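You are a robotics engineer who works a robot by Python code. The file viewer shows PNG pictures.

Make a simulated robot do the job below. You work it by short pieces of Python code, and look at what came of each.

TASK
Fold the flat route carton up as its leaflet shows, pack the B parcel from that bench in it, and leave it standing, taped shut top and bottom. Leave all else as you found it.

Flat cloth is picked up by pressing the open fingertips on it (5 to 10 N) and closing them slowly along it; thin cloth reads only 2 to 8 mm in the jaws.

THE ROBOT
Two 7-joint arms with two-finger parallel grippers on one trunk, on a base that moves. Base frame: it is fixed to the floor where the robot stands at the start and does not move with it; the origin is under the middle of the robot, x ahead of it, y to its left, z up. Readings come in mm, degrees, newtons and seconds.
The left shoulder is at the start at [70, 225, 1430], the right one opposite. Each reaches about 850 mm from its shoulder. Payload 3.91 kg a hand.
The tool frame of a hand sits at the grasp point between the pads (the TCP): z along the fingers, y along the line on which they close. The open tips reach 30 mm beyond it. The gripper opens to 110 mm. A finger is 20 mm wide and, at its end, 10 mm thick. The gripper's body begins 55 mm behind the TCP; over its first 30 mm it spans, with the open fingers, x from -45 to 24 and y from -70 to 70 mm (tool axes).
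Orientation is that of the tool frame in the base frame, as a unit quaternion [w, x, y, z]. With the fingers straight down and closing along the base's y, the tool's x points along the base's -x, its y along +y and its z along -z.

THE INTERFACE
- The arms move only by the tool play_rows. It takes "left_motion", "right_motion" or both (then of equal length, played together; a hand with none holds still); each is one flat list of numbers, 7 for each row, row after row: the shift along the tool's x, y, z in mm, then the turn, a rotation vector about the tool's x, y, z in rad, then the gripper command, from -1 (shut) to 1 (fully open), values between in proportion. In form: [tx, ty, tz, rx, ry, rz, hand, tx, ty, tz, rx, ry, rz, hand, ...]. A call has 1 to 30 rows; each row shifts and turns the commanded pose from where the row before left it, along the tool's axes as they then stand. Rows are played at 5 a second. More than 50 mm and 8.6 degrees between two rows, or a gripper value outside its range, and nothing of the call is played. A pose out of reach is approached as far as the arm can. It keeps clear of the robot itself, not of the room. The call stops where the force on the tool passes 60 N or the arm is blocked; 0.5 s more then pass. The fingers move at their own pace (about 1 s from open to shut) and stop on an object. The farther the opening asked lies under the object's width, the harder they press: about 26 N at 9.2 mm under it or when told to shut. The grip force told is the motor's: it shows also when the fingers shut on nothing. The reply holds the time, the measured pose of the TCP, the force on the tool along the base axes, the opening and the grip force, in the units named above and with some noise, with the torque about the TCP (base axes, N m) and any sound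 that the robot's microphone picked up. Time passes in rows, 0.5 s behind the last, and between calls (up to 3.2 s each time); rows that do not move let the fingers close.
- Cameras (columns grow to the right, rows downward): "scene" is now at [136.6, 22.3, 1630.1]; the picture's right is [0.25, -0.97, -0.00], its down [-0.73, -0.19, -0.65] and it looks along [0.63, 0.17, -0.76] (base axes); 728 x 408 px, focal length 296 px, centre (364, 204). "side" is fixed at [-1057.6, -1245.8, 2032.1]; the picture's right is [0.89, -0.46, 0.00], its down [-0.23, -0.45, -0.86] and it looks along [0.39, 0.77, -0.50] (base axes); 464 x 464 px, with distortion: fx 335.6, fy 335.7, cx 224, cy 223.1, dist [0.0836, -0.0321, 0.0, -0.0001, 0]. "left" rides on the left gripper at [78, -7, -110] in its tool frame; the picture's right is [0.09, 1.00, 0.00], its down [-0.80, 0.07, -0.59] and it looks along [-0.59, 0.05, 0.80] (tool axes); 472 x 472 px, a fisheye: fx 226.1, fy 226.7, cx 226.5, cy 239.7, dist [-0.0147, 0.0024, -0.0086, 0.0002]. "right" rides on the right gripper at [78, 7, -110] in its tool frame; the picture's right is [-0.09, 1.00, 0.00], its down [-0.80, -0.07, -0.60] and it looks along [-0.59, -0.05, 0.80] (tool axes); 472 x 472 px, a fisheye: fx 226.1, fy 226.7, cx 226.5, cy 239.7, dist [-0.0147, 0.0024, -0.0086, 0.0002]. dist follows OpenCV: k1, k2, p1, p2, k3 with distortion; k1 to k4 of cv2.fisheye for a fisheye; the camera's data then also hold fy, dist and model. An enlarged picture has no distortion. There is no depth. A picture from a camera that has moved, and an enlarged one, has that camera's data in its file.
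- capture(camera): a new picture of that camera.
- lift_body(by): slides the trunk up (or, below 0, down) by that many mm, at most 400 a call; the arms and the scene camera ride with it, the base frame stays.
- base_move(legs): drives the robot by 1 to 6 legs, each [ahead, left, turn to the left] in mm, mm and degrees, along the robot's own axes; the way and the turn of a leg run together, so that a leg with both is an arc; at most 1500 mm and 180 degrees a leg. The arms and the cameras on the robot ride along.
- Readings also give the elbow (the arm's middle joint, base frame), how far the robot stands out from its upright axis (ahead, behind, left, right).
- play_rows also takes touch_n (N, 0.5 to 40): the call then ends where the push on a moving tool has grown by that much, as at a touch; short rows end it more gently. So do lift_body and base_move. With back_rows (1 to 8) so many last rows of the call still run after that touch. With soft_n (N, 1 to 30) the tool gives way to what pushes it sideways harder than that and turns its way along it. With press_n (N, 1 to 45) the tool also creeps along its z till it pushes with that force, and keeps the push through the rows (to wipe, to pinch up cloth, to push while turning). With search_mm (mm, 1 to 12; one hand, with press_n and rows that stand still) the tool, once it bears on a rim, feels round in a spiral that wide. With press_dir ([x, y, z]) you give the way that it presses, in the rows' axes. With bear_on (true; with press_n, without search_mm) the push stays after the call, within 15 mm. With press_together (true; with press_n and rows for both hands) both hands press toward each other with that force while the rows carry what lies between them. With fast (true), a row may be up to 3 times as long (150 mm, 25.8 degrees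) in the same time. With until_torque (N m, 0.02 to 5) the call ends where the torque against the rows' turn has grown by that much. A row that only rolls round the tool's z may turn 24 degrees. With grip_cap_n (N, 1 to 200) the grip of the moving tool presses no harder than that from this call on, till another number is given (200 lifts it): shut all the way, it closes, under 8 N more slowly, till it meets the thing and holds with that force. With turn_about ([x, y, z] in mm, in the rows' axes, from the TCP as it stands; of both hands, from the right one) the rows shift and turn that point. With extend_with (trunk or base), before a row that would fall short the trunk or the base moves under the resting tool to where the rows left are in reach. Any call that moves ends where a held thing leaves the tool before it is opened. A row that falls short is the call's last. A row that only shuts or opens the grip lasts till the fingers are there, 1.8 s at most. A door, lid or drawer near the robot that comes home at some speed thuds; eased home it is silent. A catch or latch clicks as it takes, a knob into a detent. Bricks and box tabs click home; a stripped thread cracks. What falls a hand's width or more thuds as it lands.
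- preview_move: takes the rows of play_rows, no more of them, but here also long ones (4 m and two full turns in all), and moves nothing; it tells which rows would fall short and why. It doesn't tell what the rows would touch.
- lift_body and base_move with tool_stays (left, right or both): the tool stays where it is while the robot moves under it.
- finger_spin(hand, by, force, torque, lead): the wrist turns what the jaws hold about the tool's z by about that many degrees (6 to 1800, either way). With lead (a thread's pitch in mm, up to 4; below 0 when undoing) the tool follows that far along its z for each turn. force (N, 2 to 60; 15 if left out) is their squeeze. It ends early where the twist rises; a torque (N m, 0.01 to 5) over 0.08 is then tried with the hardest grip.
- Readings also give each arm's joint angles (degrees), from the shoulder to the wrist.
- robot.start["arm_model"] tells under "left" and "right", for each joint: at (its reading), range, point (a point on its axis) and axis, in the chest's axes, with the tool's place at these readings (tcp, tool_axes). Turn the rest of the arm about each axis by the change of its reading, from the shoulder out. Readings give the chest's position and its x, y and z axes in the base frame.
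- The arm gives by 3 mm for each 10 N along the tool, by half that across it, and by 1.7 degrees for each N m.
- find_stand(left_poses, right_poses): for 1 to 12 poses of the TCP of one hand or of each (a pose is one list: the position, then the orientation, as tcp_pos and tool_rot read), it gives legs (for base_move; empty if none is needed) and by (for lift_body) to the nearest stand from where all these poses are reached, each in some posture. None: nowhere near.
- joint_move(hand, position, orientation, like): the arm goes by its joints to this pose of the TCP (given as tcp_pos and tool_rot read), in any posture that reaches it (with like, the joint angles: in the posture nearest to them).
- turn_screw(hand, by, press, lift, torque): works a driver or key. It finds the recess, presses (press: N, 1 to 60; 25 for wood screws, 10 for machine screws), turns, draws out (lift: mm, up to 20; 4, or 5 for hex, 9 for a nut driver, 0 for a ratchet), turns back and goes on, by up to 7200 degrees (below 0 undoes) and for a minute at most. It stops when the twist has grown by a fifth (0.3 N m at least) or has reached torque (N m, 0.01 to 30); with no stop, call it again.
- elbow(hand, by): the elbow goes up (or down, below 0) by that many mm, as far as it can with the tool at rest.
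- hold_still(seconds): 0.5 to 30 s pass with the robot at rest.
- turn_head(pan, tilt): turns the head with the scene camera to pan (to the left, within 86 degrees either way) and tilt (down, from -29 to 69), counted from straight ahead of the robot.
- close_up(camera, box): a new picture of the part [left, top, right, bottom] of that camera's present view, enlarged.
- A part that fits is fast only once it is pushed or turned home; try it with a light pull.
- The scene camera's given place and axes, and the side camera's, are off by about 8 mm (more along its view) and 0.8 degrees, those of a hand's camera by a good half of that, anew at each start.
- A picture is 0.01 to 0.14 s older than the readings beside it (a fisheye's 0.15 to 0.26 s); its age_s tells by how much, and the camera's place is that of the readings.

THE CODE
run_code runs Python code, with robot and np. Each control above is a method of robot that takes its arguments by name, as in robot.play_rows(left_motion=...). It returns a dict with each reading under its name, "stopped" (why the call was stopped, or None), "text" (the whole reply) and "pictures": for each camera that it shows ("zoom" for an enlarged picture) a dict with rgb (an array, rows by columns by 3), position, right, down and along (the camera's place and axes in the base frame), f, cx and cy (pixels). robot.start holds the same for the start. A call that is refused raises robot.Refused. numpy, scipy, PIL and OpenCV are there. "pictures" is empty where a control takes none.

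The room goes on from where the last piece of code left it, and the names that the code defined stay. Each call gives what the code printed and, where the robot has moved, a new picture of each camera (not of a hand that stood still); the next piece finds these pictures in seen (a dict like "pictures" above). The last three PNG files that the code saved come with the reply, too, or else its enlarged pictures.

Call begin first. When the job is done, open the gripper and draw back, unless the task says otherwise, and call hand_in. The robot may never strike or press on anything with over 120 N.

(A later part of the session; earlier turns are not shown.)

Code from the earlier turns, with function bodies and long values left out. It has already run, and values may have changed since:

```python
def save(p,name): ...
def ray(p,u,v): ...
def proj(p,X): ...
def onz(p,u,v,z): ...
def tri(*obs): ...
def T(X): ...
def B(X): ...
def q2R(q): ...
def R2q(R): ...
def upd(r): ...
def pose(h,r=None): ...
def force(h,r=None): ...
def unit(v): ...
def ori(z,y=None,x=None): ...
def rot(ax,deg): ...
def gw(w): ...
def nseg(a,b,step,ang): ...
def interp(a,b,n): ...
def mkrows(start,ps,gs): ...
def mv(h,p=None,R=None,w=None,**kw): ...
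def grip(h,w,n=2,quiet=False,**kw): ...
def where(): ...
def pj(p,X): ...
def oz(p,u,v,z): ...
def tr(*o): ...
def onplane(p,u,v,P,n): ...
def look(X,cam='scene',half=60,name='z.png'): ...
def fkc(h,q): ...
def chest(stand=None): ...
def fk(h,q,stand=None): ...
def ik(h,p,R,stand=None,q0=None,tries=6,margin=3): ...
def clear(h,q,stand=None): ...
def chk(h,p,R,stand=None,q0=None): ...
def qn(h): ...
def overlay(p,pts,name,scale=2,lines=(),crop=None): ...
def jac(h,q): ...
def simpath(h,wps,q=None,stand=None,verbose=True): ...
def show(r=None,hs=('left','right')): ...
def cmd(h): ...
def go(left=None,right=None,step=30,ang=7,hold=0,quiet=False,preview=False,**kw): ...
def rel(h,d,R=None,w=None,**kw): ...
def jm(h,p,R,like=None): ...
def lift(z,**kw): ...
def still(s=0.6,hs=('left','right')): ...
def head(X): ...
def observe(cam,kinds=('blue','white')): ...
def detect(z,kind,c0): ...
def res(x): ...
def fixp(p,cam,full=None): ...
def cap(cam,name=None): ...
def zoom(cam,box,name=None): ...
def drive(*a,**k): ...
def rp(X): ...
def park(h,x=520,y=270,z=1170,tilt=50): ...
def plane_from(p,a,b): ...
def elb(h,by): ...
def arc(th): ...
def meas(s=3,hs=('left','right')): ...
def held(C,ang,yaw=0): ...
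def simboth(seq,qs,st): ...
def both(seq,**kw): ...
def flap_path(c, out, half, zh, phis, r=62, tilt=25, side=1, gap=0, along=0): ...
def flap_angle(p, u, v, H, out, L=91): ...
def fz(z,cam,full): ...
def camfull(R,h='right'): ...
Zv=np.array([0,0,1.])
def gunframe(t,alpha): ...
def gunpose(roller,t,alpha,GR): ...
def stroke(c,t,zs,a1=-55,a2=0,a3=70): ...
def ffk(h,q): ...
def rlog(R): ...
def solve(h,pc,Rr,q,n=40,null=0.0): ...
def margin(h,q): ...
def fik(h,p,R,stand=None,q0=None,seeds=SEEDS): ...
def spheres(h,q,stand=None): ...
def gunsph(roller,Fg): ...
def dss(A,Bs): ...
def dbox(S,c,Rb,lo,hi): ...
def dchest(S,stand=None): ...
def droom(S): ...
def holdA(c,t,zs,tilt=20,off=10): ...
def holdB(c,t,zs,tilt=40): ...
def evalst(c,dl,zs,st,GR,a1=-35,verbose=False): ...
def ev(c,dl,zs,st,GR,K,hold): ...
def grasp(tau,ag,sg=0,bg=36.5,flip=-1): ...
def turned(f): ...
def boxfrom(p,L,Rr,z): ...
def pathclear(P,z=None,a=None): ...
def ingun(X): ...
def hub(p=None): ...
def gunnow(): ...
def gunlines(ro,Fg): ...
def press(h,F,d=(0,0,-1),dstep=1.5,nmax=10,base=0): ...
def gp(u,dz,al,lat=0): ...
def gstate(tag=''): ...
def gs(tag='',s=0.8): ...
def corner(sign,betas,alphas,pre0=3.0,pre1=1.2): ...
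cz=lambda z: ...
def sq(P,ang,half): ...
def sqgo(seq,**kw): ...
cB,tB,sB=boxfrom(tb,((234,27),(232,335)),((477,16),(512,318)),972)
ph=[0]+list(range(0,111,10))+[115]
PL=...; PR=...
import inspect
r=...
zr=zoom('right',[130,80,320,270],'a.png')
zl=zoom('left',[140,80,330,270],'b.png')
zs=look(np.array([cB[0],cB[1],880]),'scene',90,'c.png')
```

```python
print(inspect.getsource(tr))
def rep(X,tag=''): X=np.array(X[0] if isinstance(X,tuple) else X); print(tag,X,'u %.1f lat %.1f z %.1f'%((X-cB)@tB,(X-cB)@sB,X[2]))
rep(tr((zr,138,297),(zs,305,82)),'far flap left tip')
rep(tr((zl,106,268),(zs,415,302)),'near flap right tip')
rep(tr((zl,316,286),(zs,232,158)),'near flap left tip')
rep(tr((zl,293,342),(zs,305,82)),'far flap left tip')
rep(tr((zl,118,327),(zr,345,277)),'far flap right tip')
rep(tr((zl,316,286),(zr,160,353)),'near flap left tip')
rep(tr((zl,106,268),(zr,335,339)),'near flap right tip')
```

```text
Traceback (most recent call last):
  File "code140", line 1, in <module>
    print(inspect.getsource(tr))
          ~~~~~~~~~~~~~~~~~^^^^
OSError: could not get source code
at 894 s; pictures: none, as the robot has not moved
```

```python
import re
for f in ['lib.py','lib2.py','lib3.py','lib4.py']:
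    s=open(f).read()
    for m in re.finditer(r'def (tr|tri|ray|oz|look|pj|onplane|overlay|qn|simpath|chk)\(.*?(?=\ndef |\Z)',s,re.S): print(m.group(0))
def rep(X,tag=''): X=np.array(X[0] if isinstance(X,tuple) else X); print(tag,X,'u %.1f lat %.1f z %.1f'%((X-cB)@tB,(X-cB)@sB,X[2]))
try:
    rep(tr((zr,138,297),(zs,305,82)),'far flap left tip')
    rep(tr((zl,106,268),(zs,415,302)),'near flap right tip')
    rep(tr((zl,316,286),(zs,232,158)),'near flap left tip')
    rep(tr((zl,293,342),(zs,305,82)),'far flap left tip')
    rep(tr((zl,118,327),(zr,345,277)),'far flap right tip')
    rep(tr((zl,316,286),(zr,160,353)),'near flap left tip')
    rep(tr((zl,106,268),(zr,335,339)),'near flap right tip')
except Exception as e: print(e)
```

```text
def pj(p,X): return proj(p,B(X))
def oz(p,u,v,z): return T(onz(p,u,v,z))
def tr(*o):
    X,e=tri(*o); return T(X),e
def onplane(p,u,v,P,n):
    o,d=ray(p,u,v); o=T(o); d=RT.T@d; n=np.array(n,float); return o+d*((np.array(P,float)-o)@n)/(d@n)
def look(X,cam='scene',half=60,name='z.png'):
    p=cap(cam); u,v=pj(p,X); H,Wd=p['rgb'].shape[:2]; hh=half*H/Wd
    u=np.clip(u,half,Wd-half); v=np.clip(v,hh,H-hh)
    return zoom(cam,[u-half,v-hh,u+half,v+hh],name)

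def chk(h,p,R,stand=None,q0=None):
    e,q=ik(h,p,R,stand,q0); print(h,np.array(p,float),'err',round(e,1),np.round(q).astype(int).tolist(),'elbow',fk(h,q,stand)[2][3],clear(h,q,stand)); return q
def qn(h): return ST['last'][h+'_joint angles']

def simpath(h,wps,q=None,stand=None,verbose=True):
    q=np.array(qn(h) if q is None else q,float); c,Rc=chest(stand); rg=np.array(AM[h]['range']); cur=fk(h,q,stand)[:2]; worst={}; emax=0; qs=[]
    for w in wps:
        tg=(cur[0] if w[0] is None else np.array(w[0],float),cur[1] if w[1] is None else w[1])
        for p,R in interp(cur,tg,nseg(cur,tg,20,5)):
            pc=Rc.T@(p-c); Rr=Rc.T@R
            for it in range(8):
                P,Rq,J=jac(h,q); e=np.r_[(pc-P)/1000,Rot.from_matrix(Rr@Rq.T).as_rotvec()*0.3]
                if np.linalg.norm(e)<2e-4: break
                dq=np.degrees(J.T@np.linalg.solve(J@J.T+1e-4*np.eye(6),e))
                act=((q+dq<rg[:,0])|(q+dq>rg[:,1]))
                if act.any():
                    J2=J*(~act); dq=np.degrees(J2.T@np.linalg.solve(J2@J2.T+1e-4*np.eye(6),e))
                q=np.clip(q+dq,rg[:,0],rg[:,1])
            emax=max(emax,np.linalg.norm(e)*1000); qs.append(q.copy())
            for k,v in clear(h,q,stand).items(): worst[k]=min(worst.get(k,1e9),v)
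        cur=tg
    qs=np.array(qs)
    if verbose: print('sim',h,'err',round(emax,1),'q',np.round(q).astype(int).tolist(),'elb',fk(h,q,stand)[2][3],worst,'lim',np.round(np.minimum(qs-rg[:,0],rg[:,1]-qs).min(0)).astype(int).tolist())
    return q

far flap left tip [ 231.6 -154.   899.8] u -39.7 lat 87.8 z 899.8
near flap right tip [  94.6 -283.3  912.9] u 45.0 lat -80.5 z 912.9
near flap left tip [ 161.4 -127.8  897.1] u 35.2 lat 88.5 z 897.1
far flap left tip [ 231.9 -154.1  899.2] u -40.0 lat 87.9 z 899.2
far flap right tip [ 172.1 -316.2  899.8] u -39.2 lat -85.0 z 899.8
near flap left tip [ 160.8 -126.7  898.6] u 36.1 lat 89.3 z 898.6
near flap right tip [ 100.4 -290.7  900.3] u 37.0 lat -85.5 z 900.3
at 894 s; pictures: none, as the robot has not moved
```

```python
phl=[0,0]+list(range(10,91,10)); gl=[20]+[0]*10
LL=flap_path(cB,sB,92.5,881.5,phl,gap=gl,r=58,tilt=28); LR=flap_path(cB,-sB,92.5,881.5,phl,gap=gl,r=58,tilt=28)
for st in [(-262,-130,-15,1435),(-262,-130,-15,1370),(-280,-100,-18,1400),(-300,-130,-15,1370),(-330,-100,-15,1350)]:
    out=[]; S={}
    for h,P in (('left',LL),('right',LR)):
        m,q=fik(h,P[-1][0],P[-1][1],st); S[h]=spheres(h,q,st); q_end=q.copy(); ms=[]
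        for p_,R_ in P[::-1]+[(P[0][0]+[0,0,60],P[0][1]),(P[0][0]+[0,0,130],P[0][1])]:
            m,q=fik(h,p_,R_,st,q0=q); ms.append(int(m))
        out.append((h,min(ms),np.round(q_end).astype(int).tolist(),np.round(q).astype(int).tolist(),droom(spheres(h,q,st))))
    print(st,int(dss(S['left'],S['right']))); [print('   ',o) for o in out]
```

```text
(-262, -130, -15, 1435) 80
    ('left', 23, [48, 34, -82, 77, -51, -4, 25], [76, 56, -92, 102, -61, 11, 41], {'leaf': 555, 'table': 318, 'wall': 392})
    ('right', 25, [43, 31, -78, 80, -48, -13, 34], [70, 56, -87, 111, -58, 0, 56], {'leaf': 221, 'table': 318, 'wall': 432})
(-262, -130, -15, 1370) 80
    ('left', 20, [57, 39, -86, 88, -54, -2, 35], [89, 58, -96, 107, -64, 17, 47], {'leaf': 555, 'table': 318, 'wall': 392})
    ('right', 22, [52, 36, -81, 92, -52, -12, 46], [84, 58, -91, 117, -61, 7, 64], {'leaf': 221, 'table': 318, 'wall': 426})
(-280, -100, -18, 1400) 80
    ('left', 22, [53, 35, -83, 79, -53, -2, 32], [83, 56, -94, 102, -62, 14, 46], {'leaf': 555, 'table': 318, 'wall': 392})
    ('right', 23, [52, 30, -82, 80, -51, -8, 37], [81, 53, -92, 106, -60, 9, 56], {'leaf': 221, 'table': 318, 'wall': 461})
(-300, -130, -15, 1370) 80
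    ('left', 20, [60, 36, -87, 80, -55, 3, 32], [91, 54, -99, 98, -64, 21, 43], {'leaf': 555, 'table': 318, 'wall': 392})
    ('right', 23, [55, 31, -83, 83, -53, -8, 45], [86, 52, -93, 108, -61, 10, 63], {'leaf': 221, 'table': 318, 'wall': 439})
(-330, -100, -15, 1350) 80
    ('left', 20, [66, 29, -90, 72, -56, 7, 34], [96, 46, -102, 90, -64, 25, 44], {'leaf': 555, 'table': 318, 'wall': 392})
    ('right', 22, [62, 31, -86, 78, -54, -2, 44], [92, 50, -96, 101, -62, 16, 59], {'leaf': 221, 'table': 318, 'wall': 472})
at 894 s; pictures: none, as the robot has not moved
```

```python
go(left=[(cmd('left')[0]+[0,0,20],None)],right=[(cmd('right')[0]+[0,0,30],None)],quiet=True)
print(pathclear([(-300,-250),(-275,-120)]))
drive(-300,-250); drive(-275,-120,-16)
st=(*where()[0],where()[1],where()[2]); print(st)
pre={}
for h,P in (('left',LL),('right',LR)):
    p_=P[0][0]+[0,0,140]
    m,q=fik(h,P[-1][0],P[-1][1],st)
    m,q=fik(h,p_,P[0][1],st,q0=q); print(h,m,np.round(q)); pre[h]=(p_,P[0][1],q)
jm('left',*pre['left'])
jm('right',*pre['right'])
head(np.array([cB[0],cB[1],880]))
zr=zoom('right',[110,60,340,290],'a.png'); zl=zoom('left',[120,60,350,290],'b.png')
```

```text
{'lleaf': 497, 'ltable': 341, 'lwall': 671, 'rleaf': 347, 'rtable': 355, 'rwall': 237, 'leg': 324}
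at (array([-302.2, -249. ]), 35.2, 1444.6) None
at (array([-277.8, -122.4]), -16.599999999999998, 1445.7) None
(np.float64(-277.80410933633885), np.float64(-122.44250816016765), -16.599999999999998, 1445.7)
left 23.305300939565754 [ 77.  56. -92. 100. -61.  12.  40.]
right 25.692145974185614 [ 73.  52. -88. 106. -58.   3.  54.]
left p [ 209.7  -95.5 1107.5] z [-0.16, -0.44, -0.88] y [0.94, -0.34, -0.0] F [-0.7  0.2 -0.3] M [-0.0, -0.01, 0.0] w 0.2 gf 17.8 q [75, 58, -90, 103, -61, 11, 41]
right p [ 118.7 -350.1 1106.1] z [0.16, 0.44, -0.89] y [-0.94, 0.34, 0.0] F [-0.2  0.7 -0.3] M [0.02, 0.02, -0.03] w 0.2 gf 17.3 q [74, 53, -90, 109, -58, 2, 56]
at 906 s; pictures: scene, right, left, side, a.png, b.png
```

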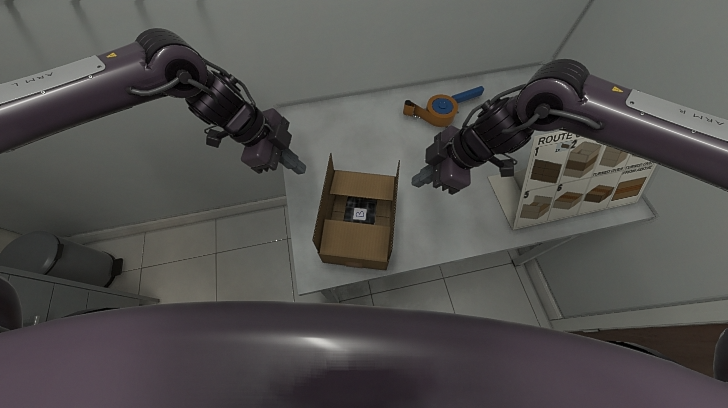

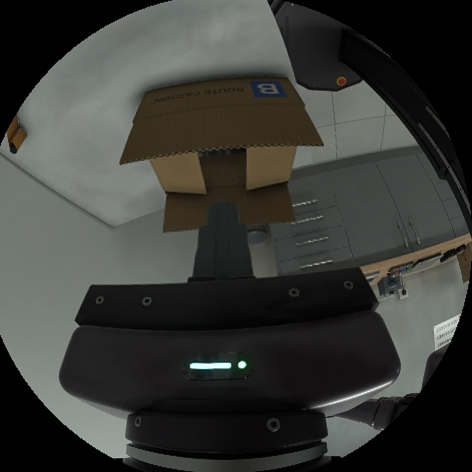

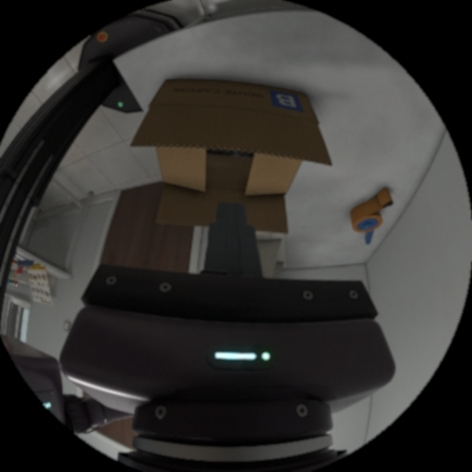

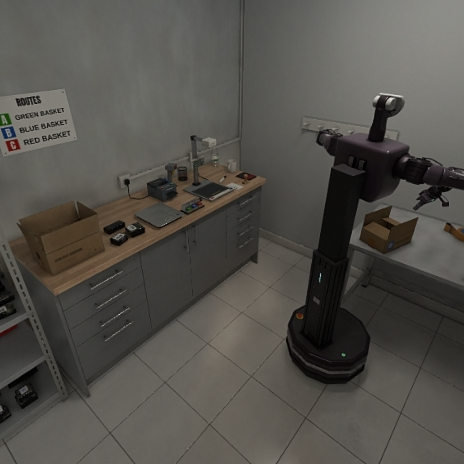

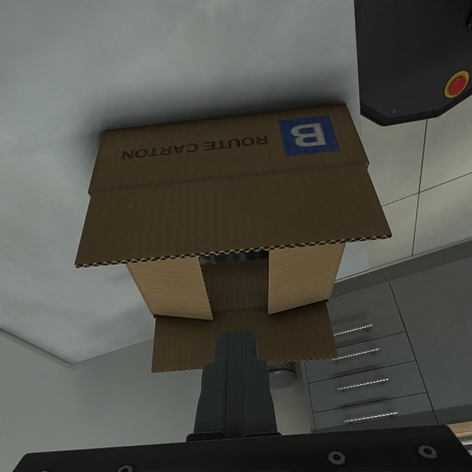

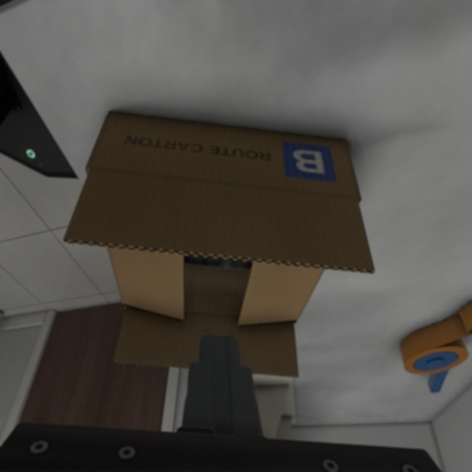

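```python
for a,b,tag in (((75,267),(298,376),'far right'),((391,236),(114,362),'near right'),((151,371),(373,271),'far left'),((338,358),(64,241),'near left')):
    X,e=tr((zr,*a),(zl,*b)); rep(X,tag+' e=%s'%np.round(e,1))
r=go(left=[LL[0]],right=[LR[0]],step=20,hold=2)
for i in (1,2,3):
    print(phl[i]); r=go(left=[LL[i]],right=[LR[i]],step=4,hold=3)
    if r['bad'] or max(np.linalg.norm(force('left')),np.linalg.norm(force('right')))>12: break
```

```text
far right e=[1.1 1.1] [ 249.1 -350.   972. ] u -123.0 lat -90.5 z 972.0
near right e=[0.4 0.4] [  20.1 -267.6  972.8] u 120.4 lat -91.2 z 972.8
far left e=[1.2 1.2] [ 311.4 -180.   970.4] u -123.6 lat 90.6 z 970.4
near left e=[0. 0.] [ 82.9 -95.5 973.3] u 120.0 lat 92.1 z 973.3
left p [212.1 -94.7 964.6] z [-0.16, -0.44, -0.88] y [0.94, -0.35, 0.0] F [-0.1 -0.5  0.6] M [-0.01, -0.02, -0.01] w 0.2 gf 16.9 q [63, 48, -97, 85, -46, 9, 30]
right p [ 117.9 -350.8  965. ] z [0.16, 0.44, -0.88] y [-0.94, 0.34, 0.0] F [ 0.5 -0.4 -0.2] M [-0.02, 0.02, 0.01] w 0.2 gf 17.3 q [60, 45, -96, 92, -42, -1, 42]
0
left p [ 204.6 -113.4  965.9] z [-0.16, -0.44, -0.88] y [0.94, -0.35, 0.0] F [ 0.   0.  -0.9] M [-0.03, 0.03, 0.03] w 0.2 gf 18.0 q [63, 46, -97, 86, -46, 7, 31]
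right p [ 123.9 -332.9  965.5] z [0.16, 0.44, -0.88] y [-0.94, 0.34, 0.0] F [-0.8  0.2 -0.7] M [-0.01, 0.02, 0.0] w 0.2 gf 17.1 q [60, 43, -96, 92, -43, -3, 44]
10
left p [ 203.2 -121.7  965.6] z [-0.16, -0.44, -0.89] y [0.94, -0.34, 0.0] F [1.9 4.  0.1] M [0.08, -0.03, -0.02] w 0.2 gf 17.7 q [62, 45, -97, 86, -47, 6, 32]
right p [ 127.3 -323.2  967.6] z [0.16, 0.44, -0.88] y [-0.94, 0.34, 0.0] F [-1.2 -2.6  0.6] M [-0.04, 0.02, 0.0] w 0.2 gf 17.3 q [60, 41, -95, 91, -43, -3, 44]
20
left p [ 202.5 -124.5  964.1] z [-0.15, -0.42, -0.89] y [0.94, -0.34, 0.0] F [ 5.6 17.   3.5] M [0.35, -0.12, 0.0] w 0.2 gf 18.0 q [62, 44, -96, 86, -47, 5, 33]
right p [ 129.2 -320.3  964.9] z [0.16, 0.42, -0.89] y [-0.94, 0.35, 0.0] F [ -6.1 -16.9   3. ] M [-0.29, 0.11, -0.01] w 0.2 gf 17.5 q [60, 40, -95, 90, -44, -4, 45]
at 913 s; pictures: scene, right, left, side
```

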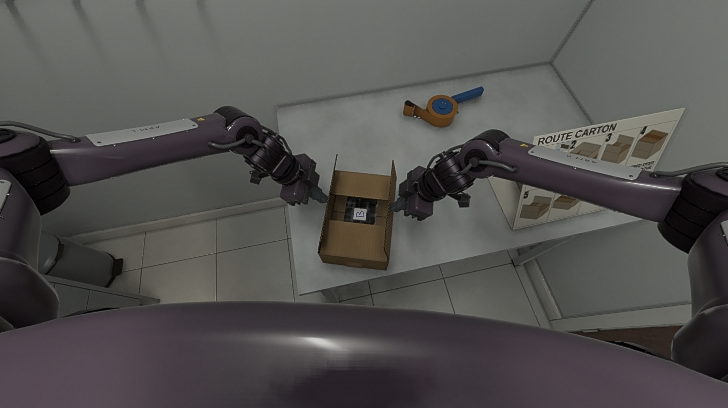

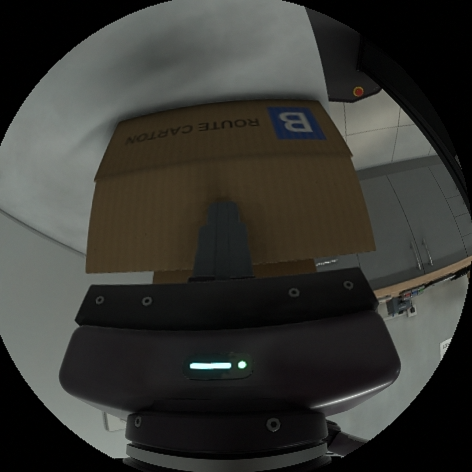

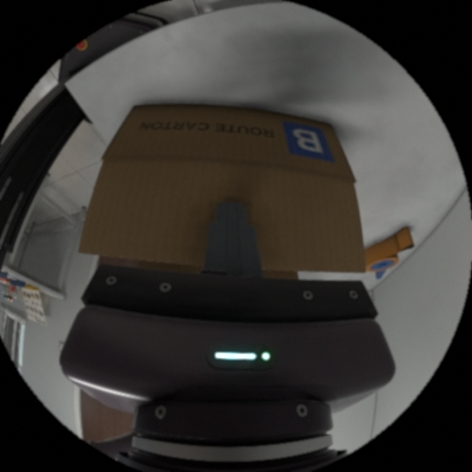

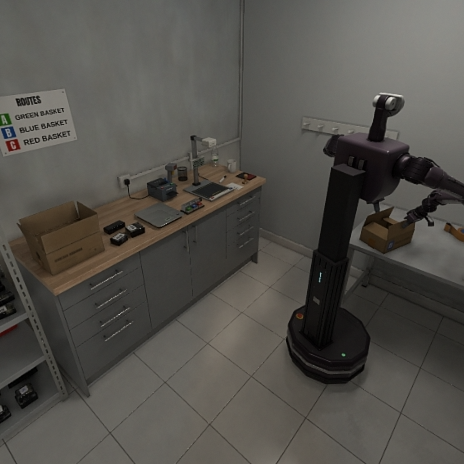

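```python
meas(1); meas(2); meas(2)
zs=look(np.array([cB[0],cB[1],890]),'scene',75,'c.png')
```

```text
left [ 202.5 -124.7  964.1] F [6.7, 17.57, 3.0] M [0.34, -0.119, -0.06]
   right [ 129.3 -320.2  964.9] F [-6.76, -17.44, 3.6] M [-0.314, 0.13, 0.04]
   left [ 202.5 -125.1  964.4] F [5.58, 16.41, 3.1] M [0.317, -0.098, 0.01]
   right [ 129.4 -319.9  964.8] F [-6.26, -16.24, 2.6] M [-0.301, 0.135, -0.03]
   left [ 201.3 -126.5  963.8] F [6.02, 15.91, 4.0] M [0.337, -0.128, -0.02]
   right [ 131.3 -319.9  964.7] F [-6.23, -15.39, 2.1] M [-0.29, 0.109, -0.01]
at 918 s; pictures: scene, side, c.png
```

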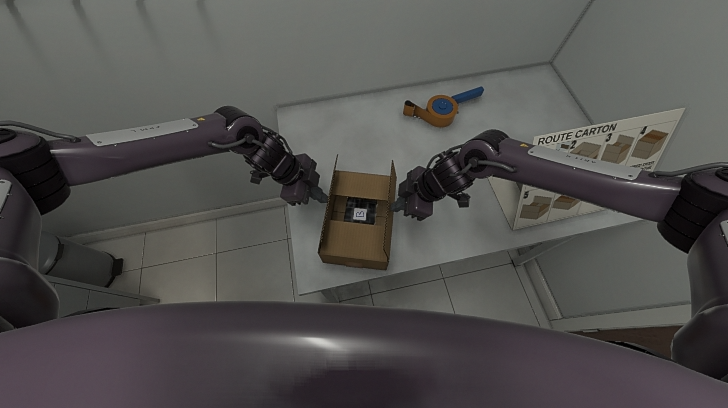

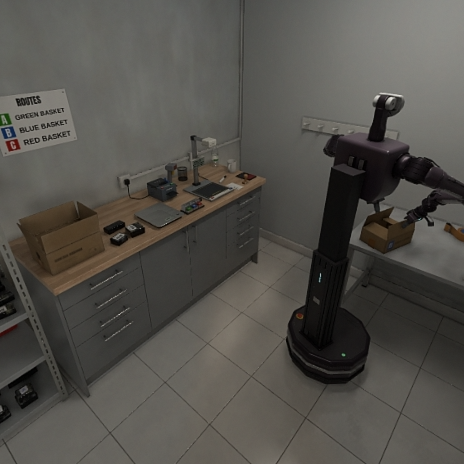

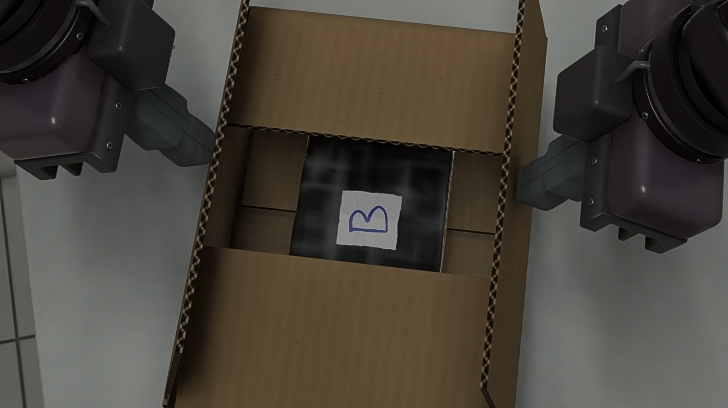

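```python
r=go(left=[LL[2],LL[1],LL[0]],right=[LR[2],LR[1],LR[0]],step=6,hold=2)
def vpose(lat,ztip,tilt,u=0):
    t_=np.radians(tilt); z=-sB*np.sin(t_)-Zv*np.cos(t_); R=ori(z,x=sB*np.cos(t_)-Zv*np.sin(t_))
    return (np.array([cB[0],cB[1],ztip])+sB*lat+tB*u-30*z,R)
wps=[(LL[0][0]+[0,0,70],None),(*vpose(42,1005,6,-1),106),vpose(42,915,6,-1),vpose(42,876,6,-1)]
q=simpath('left',wps)
S1=spheres('left',q); m,q2=fik('right',*LR[-1],q0=qn('right')); print(dss(S1,spheres('right',q2)))
r=go(left=wps[:2],step=20,hold=5)
r=go(left=wps[2:3],step=15,hold=2)
zs=look(np.array([cB[0],cB[1],890]),'scene',75,'c.png')
```

```text
left p [213.5 -92.9 965.6] z [-0.16, -0.44, -0.88] y [0.94, -0.34, 0.0] F [-0.3 -0.2 -0.2] M [-0.01, 0.0, 0.02] w 0.2 gf 18.1 q [64, 48, -98, 85, -46, 9, 30]
right p [ 116.7 -350.4  966.1] z [0.16, 0.44, -0.88] y [-0.94, 0.34, 0.0] F [-1.  -0.  -0.3] M [0.02, -0.01, 0.0] w 0.2 gf 17.5 q [60, 46, -96, 92, -42, -1, 42]
sim left err 0.0 q [64, 20, -105, 70, -55, -11, 45] elb [ 120.5   81.5 1314.3] {'leaf': 434, 'table': 75, 'wall': 396} lim [94, 43, 42, 50, 14, 104, 115]
67.17727737389956
left p [ 183.2 -179.2 1033.5] z [-0.03, -0.1, -0.99] y [0.94, -0.34, 0.01] F [1.3 0.  0.5] M [0.0, 0.0, 0.0] w 106.6 gf 0.1 q [76, 29, -98, 93, -70, -11, 58]
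left p [ 181.5 -179.8  943.9] z [-0.03, -0.1, -0.99] y [0.94, -0.34, 0.0] F [-0.1  0.6  0.5] M [0.0, 0.01, 0.02] w 106.6 gf 0.1 q [67, 25, -102, 80, -59, -13, 49]
at 926 s; pictures: scene, right, left, side, c.png
```

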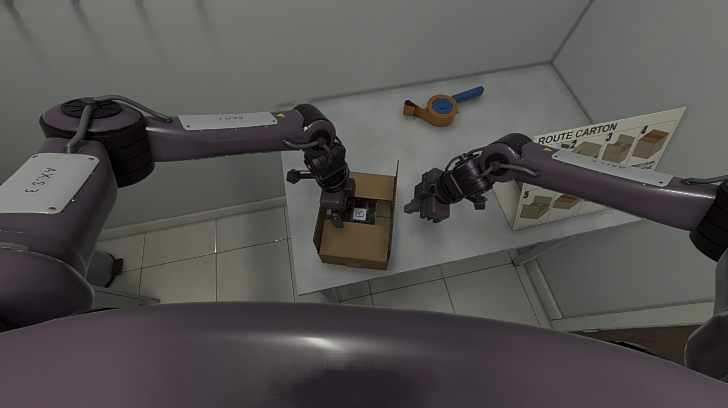

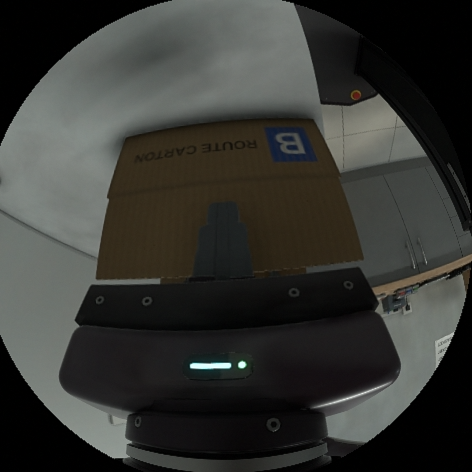

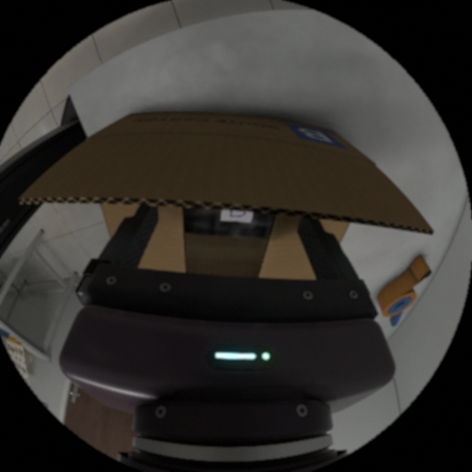

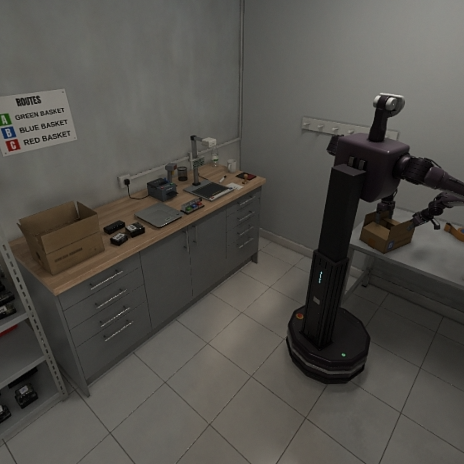

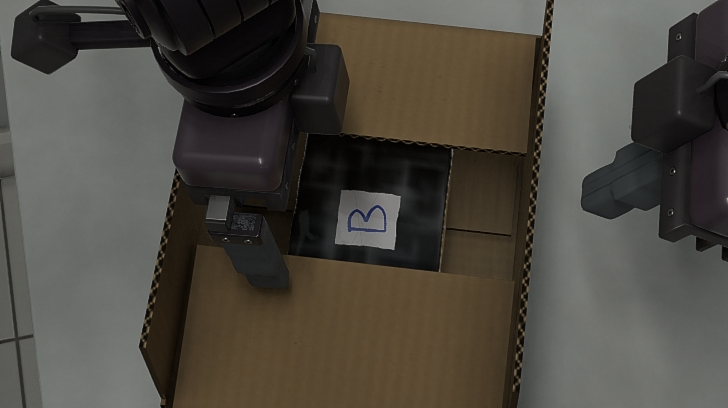

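```python
r=go(left=[vpose(42,870,6,-1)],step=6,hold=3)
LR2=flap_path(cB,-sB,92.5,881.5,phl,gap=gl,r=[70,70,70,70,70,70,68,66,64,62,60],tilt=28)
r=go(right=LR2[:2],step=8,quiet=True)
for i in (2,3,4,5):
    print(phl[i]); r=go(right=[LR2[i]],step=4,hold=3); print('   left',force('left'))
    if r['bad'] or np.linalg.norm(force('right'))>9: break
zs=look(np.array([cB[0],cB[1],890]),'scene',75,'c.png')
```

```text
left p [ 183.5 -179.   900.3] z [-0.03, -0.1, -0.99] y [0.94, -0.35, 0.01] F [-0.6 -0.7  4.9] M [0.04, 0.01, 0.05] w 106.9 gf 1.3 q [63, 21, -105, 72, -54, -12, 45]
10
right p [ 129.3 -322.7  979.6] z [0.16, 0.44, -0.88] y [-0.94, 0.34, 0.0] F [-1.6 -3.1  1.2] M [-0.04, 0.02, 0.0] w 0.2 gf 17.3 q [61, 42, -95, 93, -44, -4, 46]
   left [ 0.6 -0.   3.6]
20
right p [ 133.2 -310.3  977.1] z [0.16, 0.44, -0.88] y [-0.94, 0.35, 0.0] F [-1.2 -4.2  0.7] M [-0.05, -0.01, -0.02] w 0.2 gf 17.1 q [61, 40, -95, 92, -45, -4, 47]
   left [0.4 0.1 3.1]
30
right p [ 137.8 -298.3  973.1] z [0.16, 0.44, -0.88] y [-0.94, 0.35, 0.0] F [-1.2 -5.2  1.5] M [-0.09, 0.03, 0.0] w 0.2 gf 17.0 q [61, 37, -96, 90, -44, -5, 48]
   left [0.5 1.2 3.9]
40
right p [ 141.5 -287.   966. ] z [0.16, 0.44, -0.88] y [-0.94, 0.34, 0.0] F [-2.1 -4.9  1.4] M [-0.08, 0.07, -0.02] w 0.2 gf 18.0 q [60, 35, -96, 88, -43, -5, 48]
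   left [1.4 2.  5. ]
at 935 s; pictures: scene, right, left, side, c.png
```

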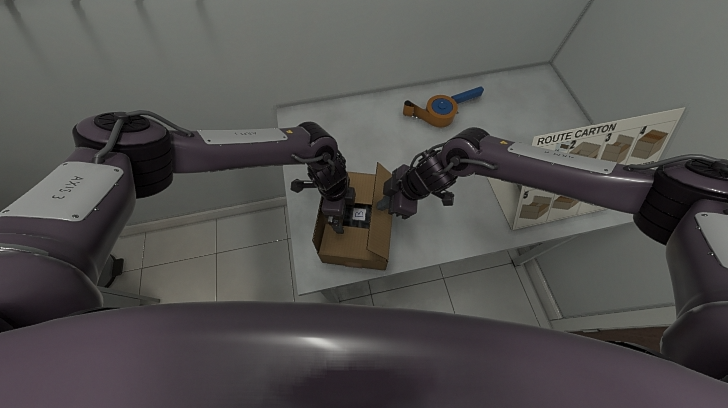

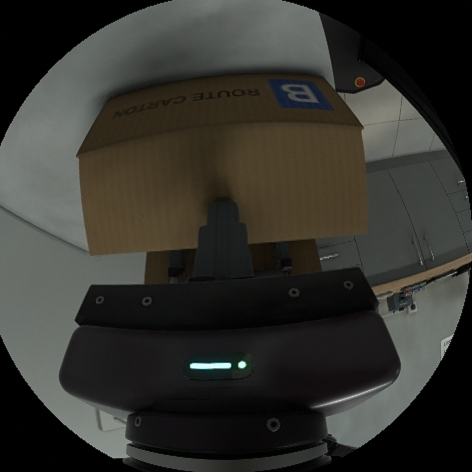

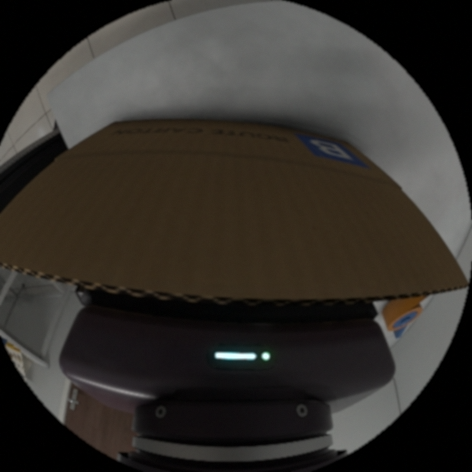

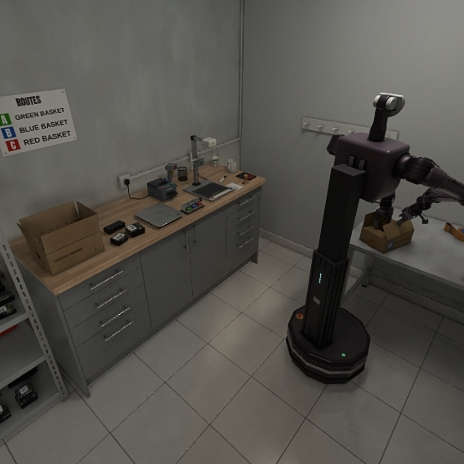

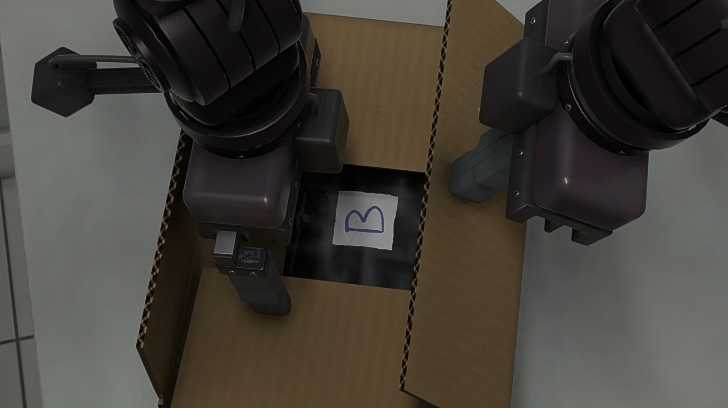

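```python
for i in (6,7,8,9):
    print(phl[i]); r=go(right=[LR2[i]],step=5,hold=2)
    if r['bad'] or np.linalg.norm(force('right'))>11: break
else:
    r=go(right=[(LR2[10][0]+[0,0,2],None)],step=4,hold=3)
    r=go(left=[vpose(42,915,6,-1)],step=8,hold=2)
    still()
zs=look(np.array([cB[0],cB[1],890]),'scene',75,'c.png')
```

```text
50
right p [ 145.6 -277.7  957.4] z [0.16, 0.44, -0.88] y [-0.94, 0.34, 0.0] F [-0.6 -3.4  3.3] M [-0.01, 0.0, 0.0] w 0.2 gf 17.5 q [60, 33, -96, 86, -42, -6, 47]
60
right p [ 147.8 -270.4  946.5] z [0.16, 0.45, -0.88] y [-0.94, 0.34, 0.0] F [-1.1 -1.2  4.8] M [0.12, -0.07, 0.01] w 0.2 gf 17.7 q [58, 31, -96, 84, -41, -5, 46]
70
right p [ 150.  -264.5  938.1] z [0.16, 0.45, -0.88] y [-0.94, 0.34, 0.0] F [0.7 0.8 6.9] M [0.07, 0.0, 0.0] w 0.2 gf 17.1 q [58, 30, -97, 82, -40, -5, 46]
80
right p [ 150.  -263.3  928.1] z [0.16, 0.45, -0.88] y [-0.94, 0.34, 0.0] F [0.3 1.9 7. ] M [0.1, -0.01, 0.0] w 0.2 gf 17.8 q [57, 29, -97, 80, -39, -5, 45]
right p [ 150.3 -263.5  920.8] z [0.16, 0.45, -0.88] y [-0.94, 0.34, 0.0] F [0.4 1.8 6. ] M [0.11, -0.03, -0.02] w 0.2 gf 18.1 q [56, 28, -97, 79, -38, -4, 44]
left p [ 181.8 -178.4  942.5] z [-0.03, -0.1, -0.99] y [0.94, -0.34, 0.01] F [-0.1 -0.3 -0.8] M [-0.01, 0.0, -0.05] w 106.8 gf 0.1 q [67, 24, -103, 80, -59, -13, 49]
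left p [ 182.  -178.5  942.6] z [-0.03, -0.1, -0.99] y [0.94, -0.34, 0.01] F [-0.3  0.3 -0.2] M [0.01, -0.03, -0.01] w 106.8 gf 0.0 q [67, 24, -103, 80, -59, -13, 49]
right p [ 151.5 -264.6  920.6] z [0.16, 0.45, -0.88] y [-0.94, 0.34, 0.0] F [0.  2.4 4.9] M [0.08, -0.03, -0.01] w 0.2 gf 18.0 q [56, 28, -97, 79, -38, -4, 44]
at 943 s; pictures: scene, right, left, side, c.png
```

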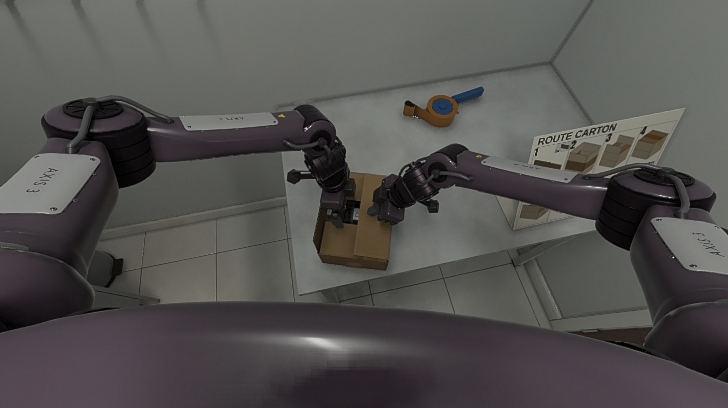

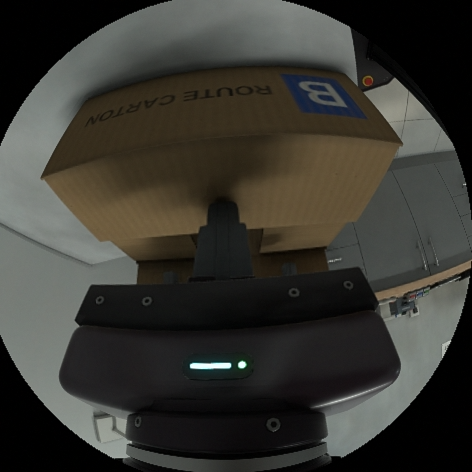

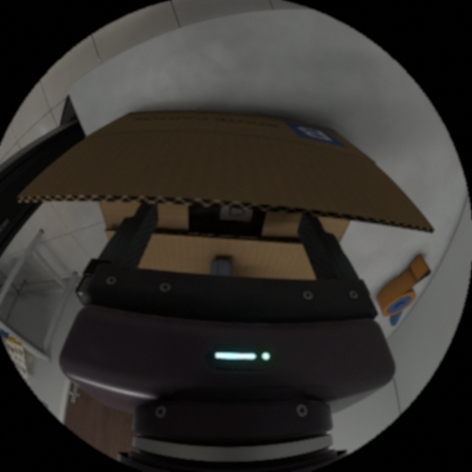

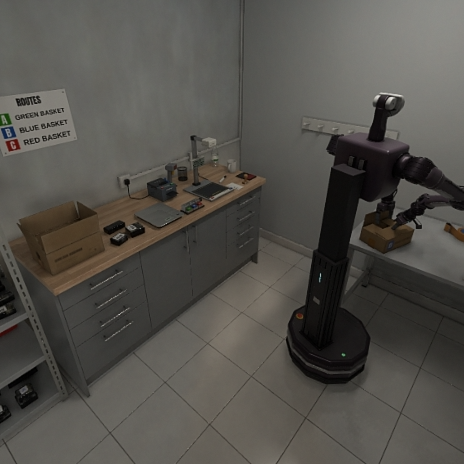

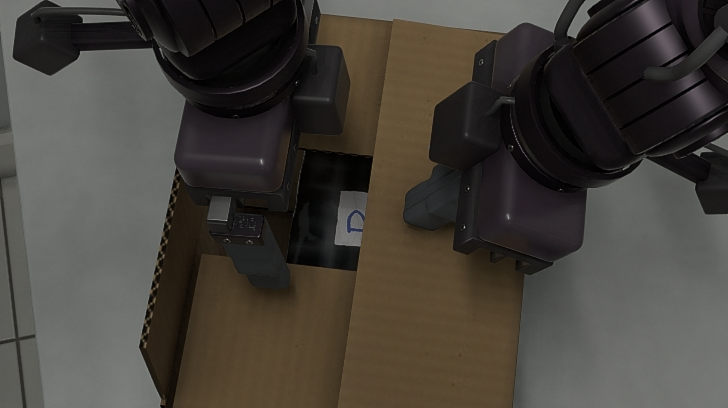

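```python
r=go(right=[(LR2[10][0]+[0,0,-1],None)],step=3,hold=2)
r=go(left=[vpose(42,1005,6,-1),(LL[0][0]+[0,0,70],LL[0][1],0)],step=20,hold=4)
r=go(left=[LL[0],LL[1]],step=15,hold=1)
for i in (2,3,4,6,8,9):
    print(phl[i]); r=go(left=LL[max(i-1,2) if i in (6,8) else i:i+1],step=5,hold=2)
    if r['bad'] or np.linalg.norm(force('left'))>11: break
still()
zs=look(np.array([cB[0],cB[1],890]),'scene',75,'c.png')
```

```text
right p [ 150.7 -262.9  917.3] z [0.16, 0.45, -0.88] y [-0.94, 0.34, 0.0] F [1.  2.4 4.1] M [0.14, -0.0, 0.05] w 0.2 gf 17.4 q [56, 28, -97, 78, -38, -4, 44]
left p [ 212.1  -94.6 1034.3] z [-0.15, -0.44, -0.88] y [0.94, -0.34, 0.01] F [-0.1 -0.2 -0.2] M [0.03, -0.01, -0.01] w 0.0 gf 20.5 q [68, 54, -93, 95, -54, 8, 34]
left p [ 205.4 -112.8  965. ] z [-0.16, -0.44, -0.88] y [0.94, -0.34, 0.01] F [ 0.3 -0.7  0.7] M [0.01, -0.0, 0.0] w 0.0 gf 19.9 q [62, 46, -97, 86, -46, 7, 31]
10
left p [ 202.8 -120.   965.5] z [-0.16, -0.44, -0.88] y [0.94, -0.34, 0.01] F [1.  2.8 0.2] M [0.05, -0.03, -0.02] w 0.0 gf 20.7 q [62, 45, -96, 86, -46, 6, 32]
20
left p [ 200.9 -129.7  964.8] z [-0.16, -0.44, -0.89] y [0.94, -0.34, 0.0] F [1.5 5.3 1.5] M [0.07, -0.04, -0.06] w 0.0 gf 20.7 q [62, 44, -96, 86, -46, 5, 33]
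30
left p [ 196.3 -139.9  960.6] z [-0.15, -0.44, -0.88] y [0.94, -0.34, 0.01] F [1.7 5.6 2.9] M [0.05, -0.02, -0.04] w 0.0 gf 20.5 q [62, 43, -96, 85, -46, 4, 34]
50
left p [ 189.7 -158.9  949. ] z [-0.16, -0.44, -0.88] y [0.94, -0.34, 0.01] F [0.3 4.9 4.7] M [0.02, 0.04, -0.03] w 0.0 gf 20.5 q [60, 39, -96, 83, -45, 3, 34]
70
left p [ 186.3 -170.5  932.8] z [-0.16, -0.44, -0.88] y [0.94, -0.34, 0.01] F [-0.   3.9  6.5] M [0.08, 0.01, -0.03] w 0.0 gf 20.1 q [59, 36, -97, 80, -44, 3, 33]
80
left p [ 185.3 -172.3  924.1] z [-0.15, -0.44, -0.89] y [0.94, -0.34, 0.01] F [1.  4.5 7.1] M [0.1, -0.02, -0.03] w 0.0 gf 20.6 q [58, 35, -97, 78, -43, 3, 33]
left p [ 185.3 -172.3  923.9] z [-0.15, -0.44, -0.89] y [0.94, -0.34, 0.01] F [1.2 5.1 7.9] M [0.11, -0.03, -0.01] w 0.0 gf 19.9 q [58, 35, -97, 78, -43, 3, 33]
right p [ 149.7 -265.6  915.8] z [0.16, 0.44, -0.88] y [-0.94, 0.34, -0.0] F [ 0.2 -1.9  3.7] M [-0.04, -0.01, 0.02] w 0.2 gf 17.8 q [56, 28, -98, 78, -38, -4, 44]
at 958 s; pictures: scene, right, left, side, c.png
```

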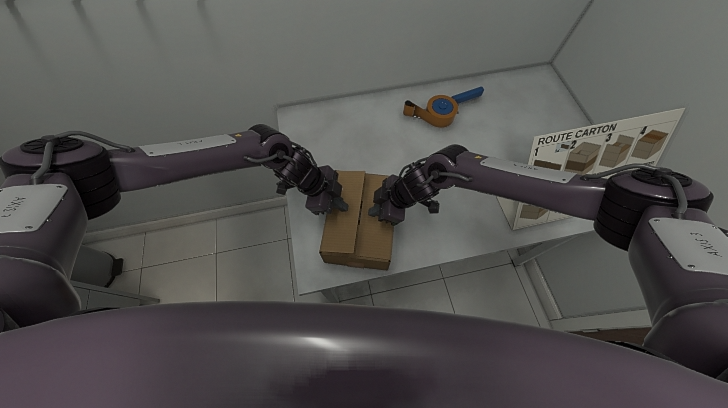

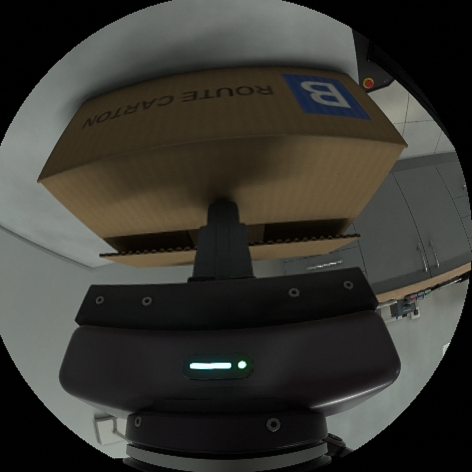

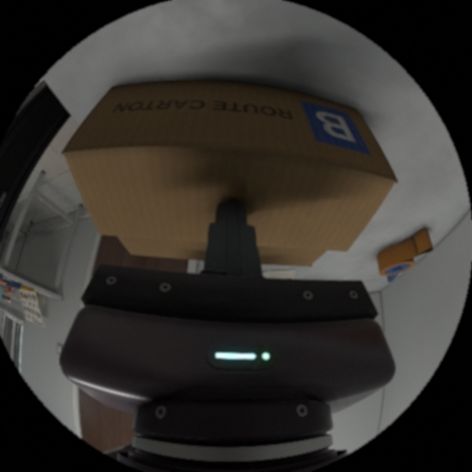

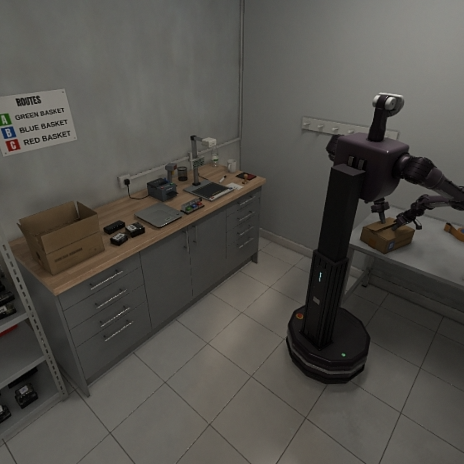

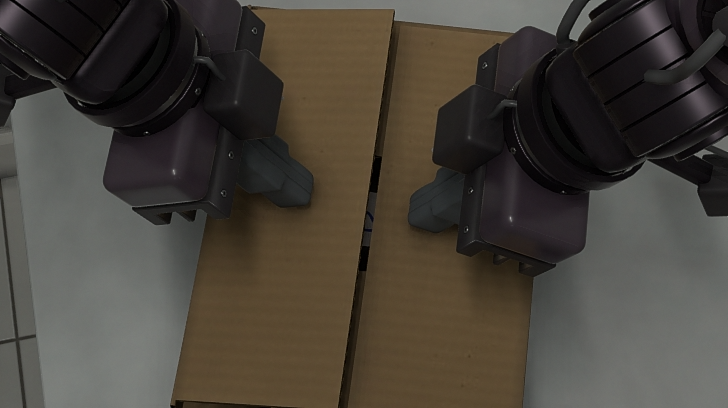

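```python
r=go(left=[(LL[10][0]+sB*1.5,None)],step=3,hold=3)
for k in range(6):
    fl,fr=force('left')[2],force('right')[2]
    if fl>11.5 and fr>11.5: break
    go(left=[(cmd('left')[0]-Zv*(1.5 if fl<=11.5 else 0),None)],right=[(cmd('right')[0]-Zv*(1.5 if fr<=11.5 else 0),None)],quiet=True); upd(robot.hold_still(seconds=0.6))
    print(pose('left')[0],force('left'),pose('right')[0],force('right'))
head(np.array([cB[0],cB[1],880]))
zs=look(np.array([cB[0],cB[1],885]),'scene',95,'c.png')
zr=cap('right','a.png'); zl=cap('left','b.png')
```

```text
left p [ 184.8 -172.2  915.5] z [-0.16, -0.44, -0.88] y [0.94, -0.34, 0.01] F [-0.9  3.5  8.7] M [0.07, 0.05, 0.01] w 0.0 gf 20.3 q [58, 34, -99, 77, -41, 4, 33]
[ 184.8 -172.2  915.4] [-2.1  3.3  9.7] [ 149.6 -265.7  915.5] [-0.2 -0.7  4. ]
[ 184.8 -172.2  915.3] [-1.4  4.8 14.8] [ 149.6 -265.7  915.4] [-0.6 -1.6  9.4]
[ 184.8 -172.2  915.3] [-0.1  4.  14.4] [ 150.3 -266.3  915.8] [-1.  -2.2 11.5]
[ 184.8 -172.2  915.3] [-1.3  4.4 14.1] [ 150.2 -266.4  915.7] [-2.1 -2.9 15.8]
at 965 s; pictures: scene, left, side, c.png, a.png, b.png
```

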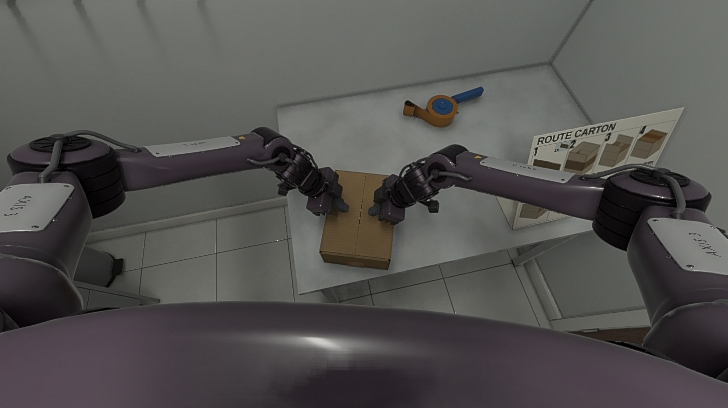

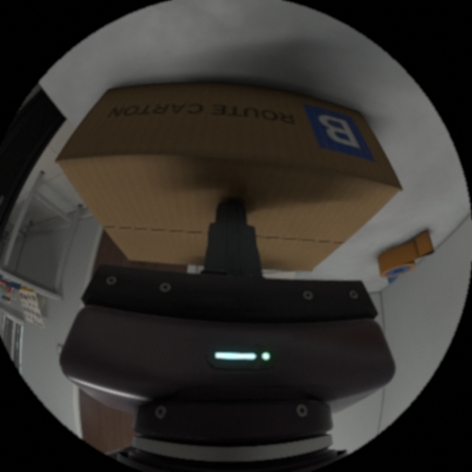

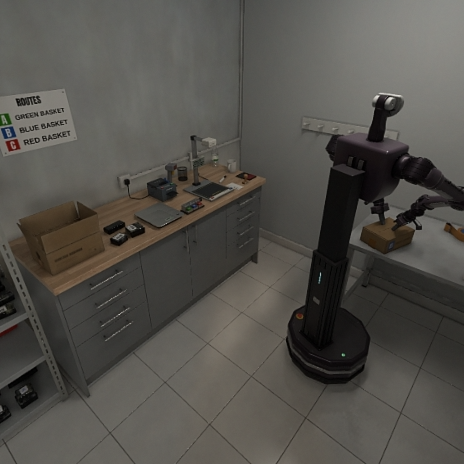

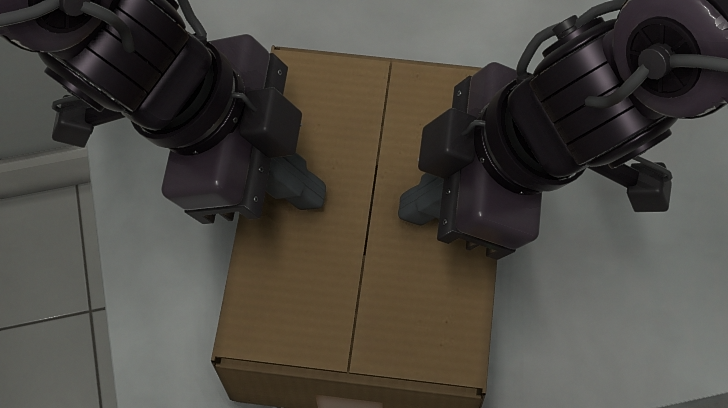

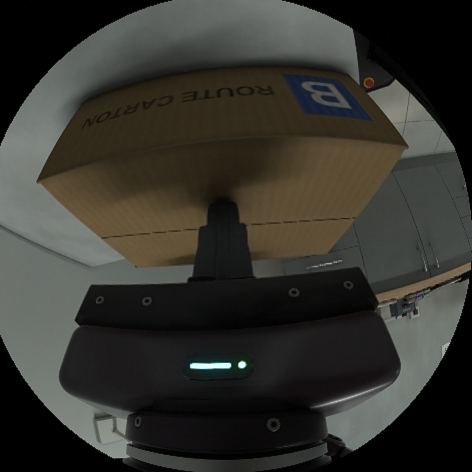

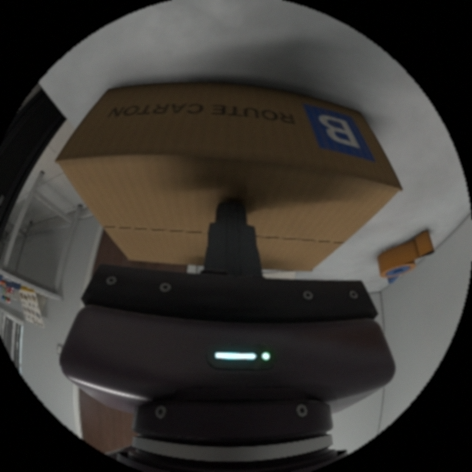

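```python
ZS=884.0
def seam(p,a,b,tag):
    A=oz(p,*a,ZS); Bq=oz(p,*b,ZS); d=Bq-A; print(tag,A,Bq,'mid',(A+Bq)/2,'len %.1f ang %.2f'%(np.linalg.norm(d),np.degrees(np.arctan2(d[1],d[0])))); return A,Bq
s1=seam(zs,(391.5,61),(348.5,372),'scene')
s2=seam(zr,(101,237),(356,218),'right')
s3=seam(zl,(343,241),(106,227),'left')
for p_,pts in ((zr,[(38,181),(407,147)]),(zl,[(401,189),(57,160)]),(zs,[(272,47),(215,357),(486,389)])):
    for u,v in pts: rep(oz(p_,u,v,ZS-1))
r=go(left=LL[9:5:-1],right=LR[9:5:-1],step=6,hold=1)
r=go(left=[(LL[6][0]+[0,0,60],None),(LL[0][0]+[0,0,110],None)],right=[(LR[6][0]+[0,0,60],None),(LR[0][0]+[0,0,110],None)],step=25,hold=2)
zs2=look(np.array([cB[0],cB[1],885]),'scene',95,'c.png')
```

```text
scene [ 279.  -268.3  884. ] [  49.  -185.2  884. ] mid [ 164.  -226.8  884. ] len 244.7 ang 160.12
right [ 274.4 -269.2  884. ] [  50.6 -185.3  884. ] mid [ 162.5 -227.2  884. ] len 239.0 ang 159.44
left [ 277.2 -257.7  884. ] [  57.7 -183.2  884. ] mid [ 167.5 -220.4  884. ] len 231.9 ang 161.25
 [ 247.1 -354.4  883. ] u -122.7 lat -95.3 z 883.0
 [  16.8 -269.9  883. ] u 122.6 lat -94.5 z 883.0
 [ 311.7 -177.7  883. ] u -123.1 lat 92.9 z 883.0
 [ 85. -95. 883.] u 118.2 lat 93.3 z 883.0
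 [ 312.3 -181.8  883. ] u -125.1 lat 89.2 z 883.0
 [ 79.5 -99.5 883. ] u 121.8 lat 87.1 z 883.0
 [  17.4 -272.1  883. ] u 121.3 lat -96.3 z 883.0
left p [ 188.4 -161.3  947.1] z [-0.15, -0.44, -0.88] y [0.94, -0.34, 0.01] F [ 0.   0.3 -0.8] M [0.01, 0.02, 0.01] w 0.0 gf 20.3 q [61, 39, -97, 83, -44, 3, 34]
right p [ 142.5 -282.8  948.4] z [0.16, 0.45, -0.88] y [-0.94, 0.34, 0.0] F [-0.1  0.1 -0.6] M [0.01, -0.02, 0.01] w 0.2 gf 17.6 q [59, 34, -97, 86, -41, -5, 46]
left p [ 213.3  -94.5 1075.7] z [-0.16, -0.44, -0.88] y [0.94, -0.34, 0.0] F [-0.2 -0.  -0.2] M [-0.02, 0.01, -0.01] w 0.0 gf 19.6 q [72, 56, -92, 100, -58, 10, 38]
right p [ 117.9 -350.  1078.3] z [0.16, 0.45, -0.88] y [-0.94, 0.34, 0.0] F [ 0.9  0.6 -0.2] M [0.02, -0.01, -0.05] w 0.2 gf 17.0 q [70, 52, -90, 107, -55, 0, 53]
at 969 s; pictures: scene, right, left, side, c.png
```

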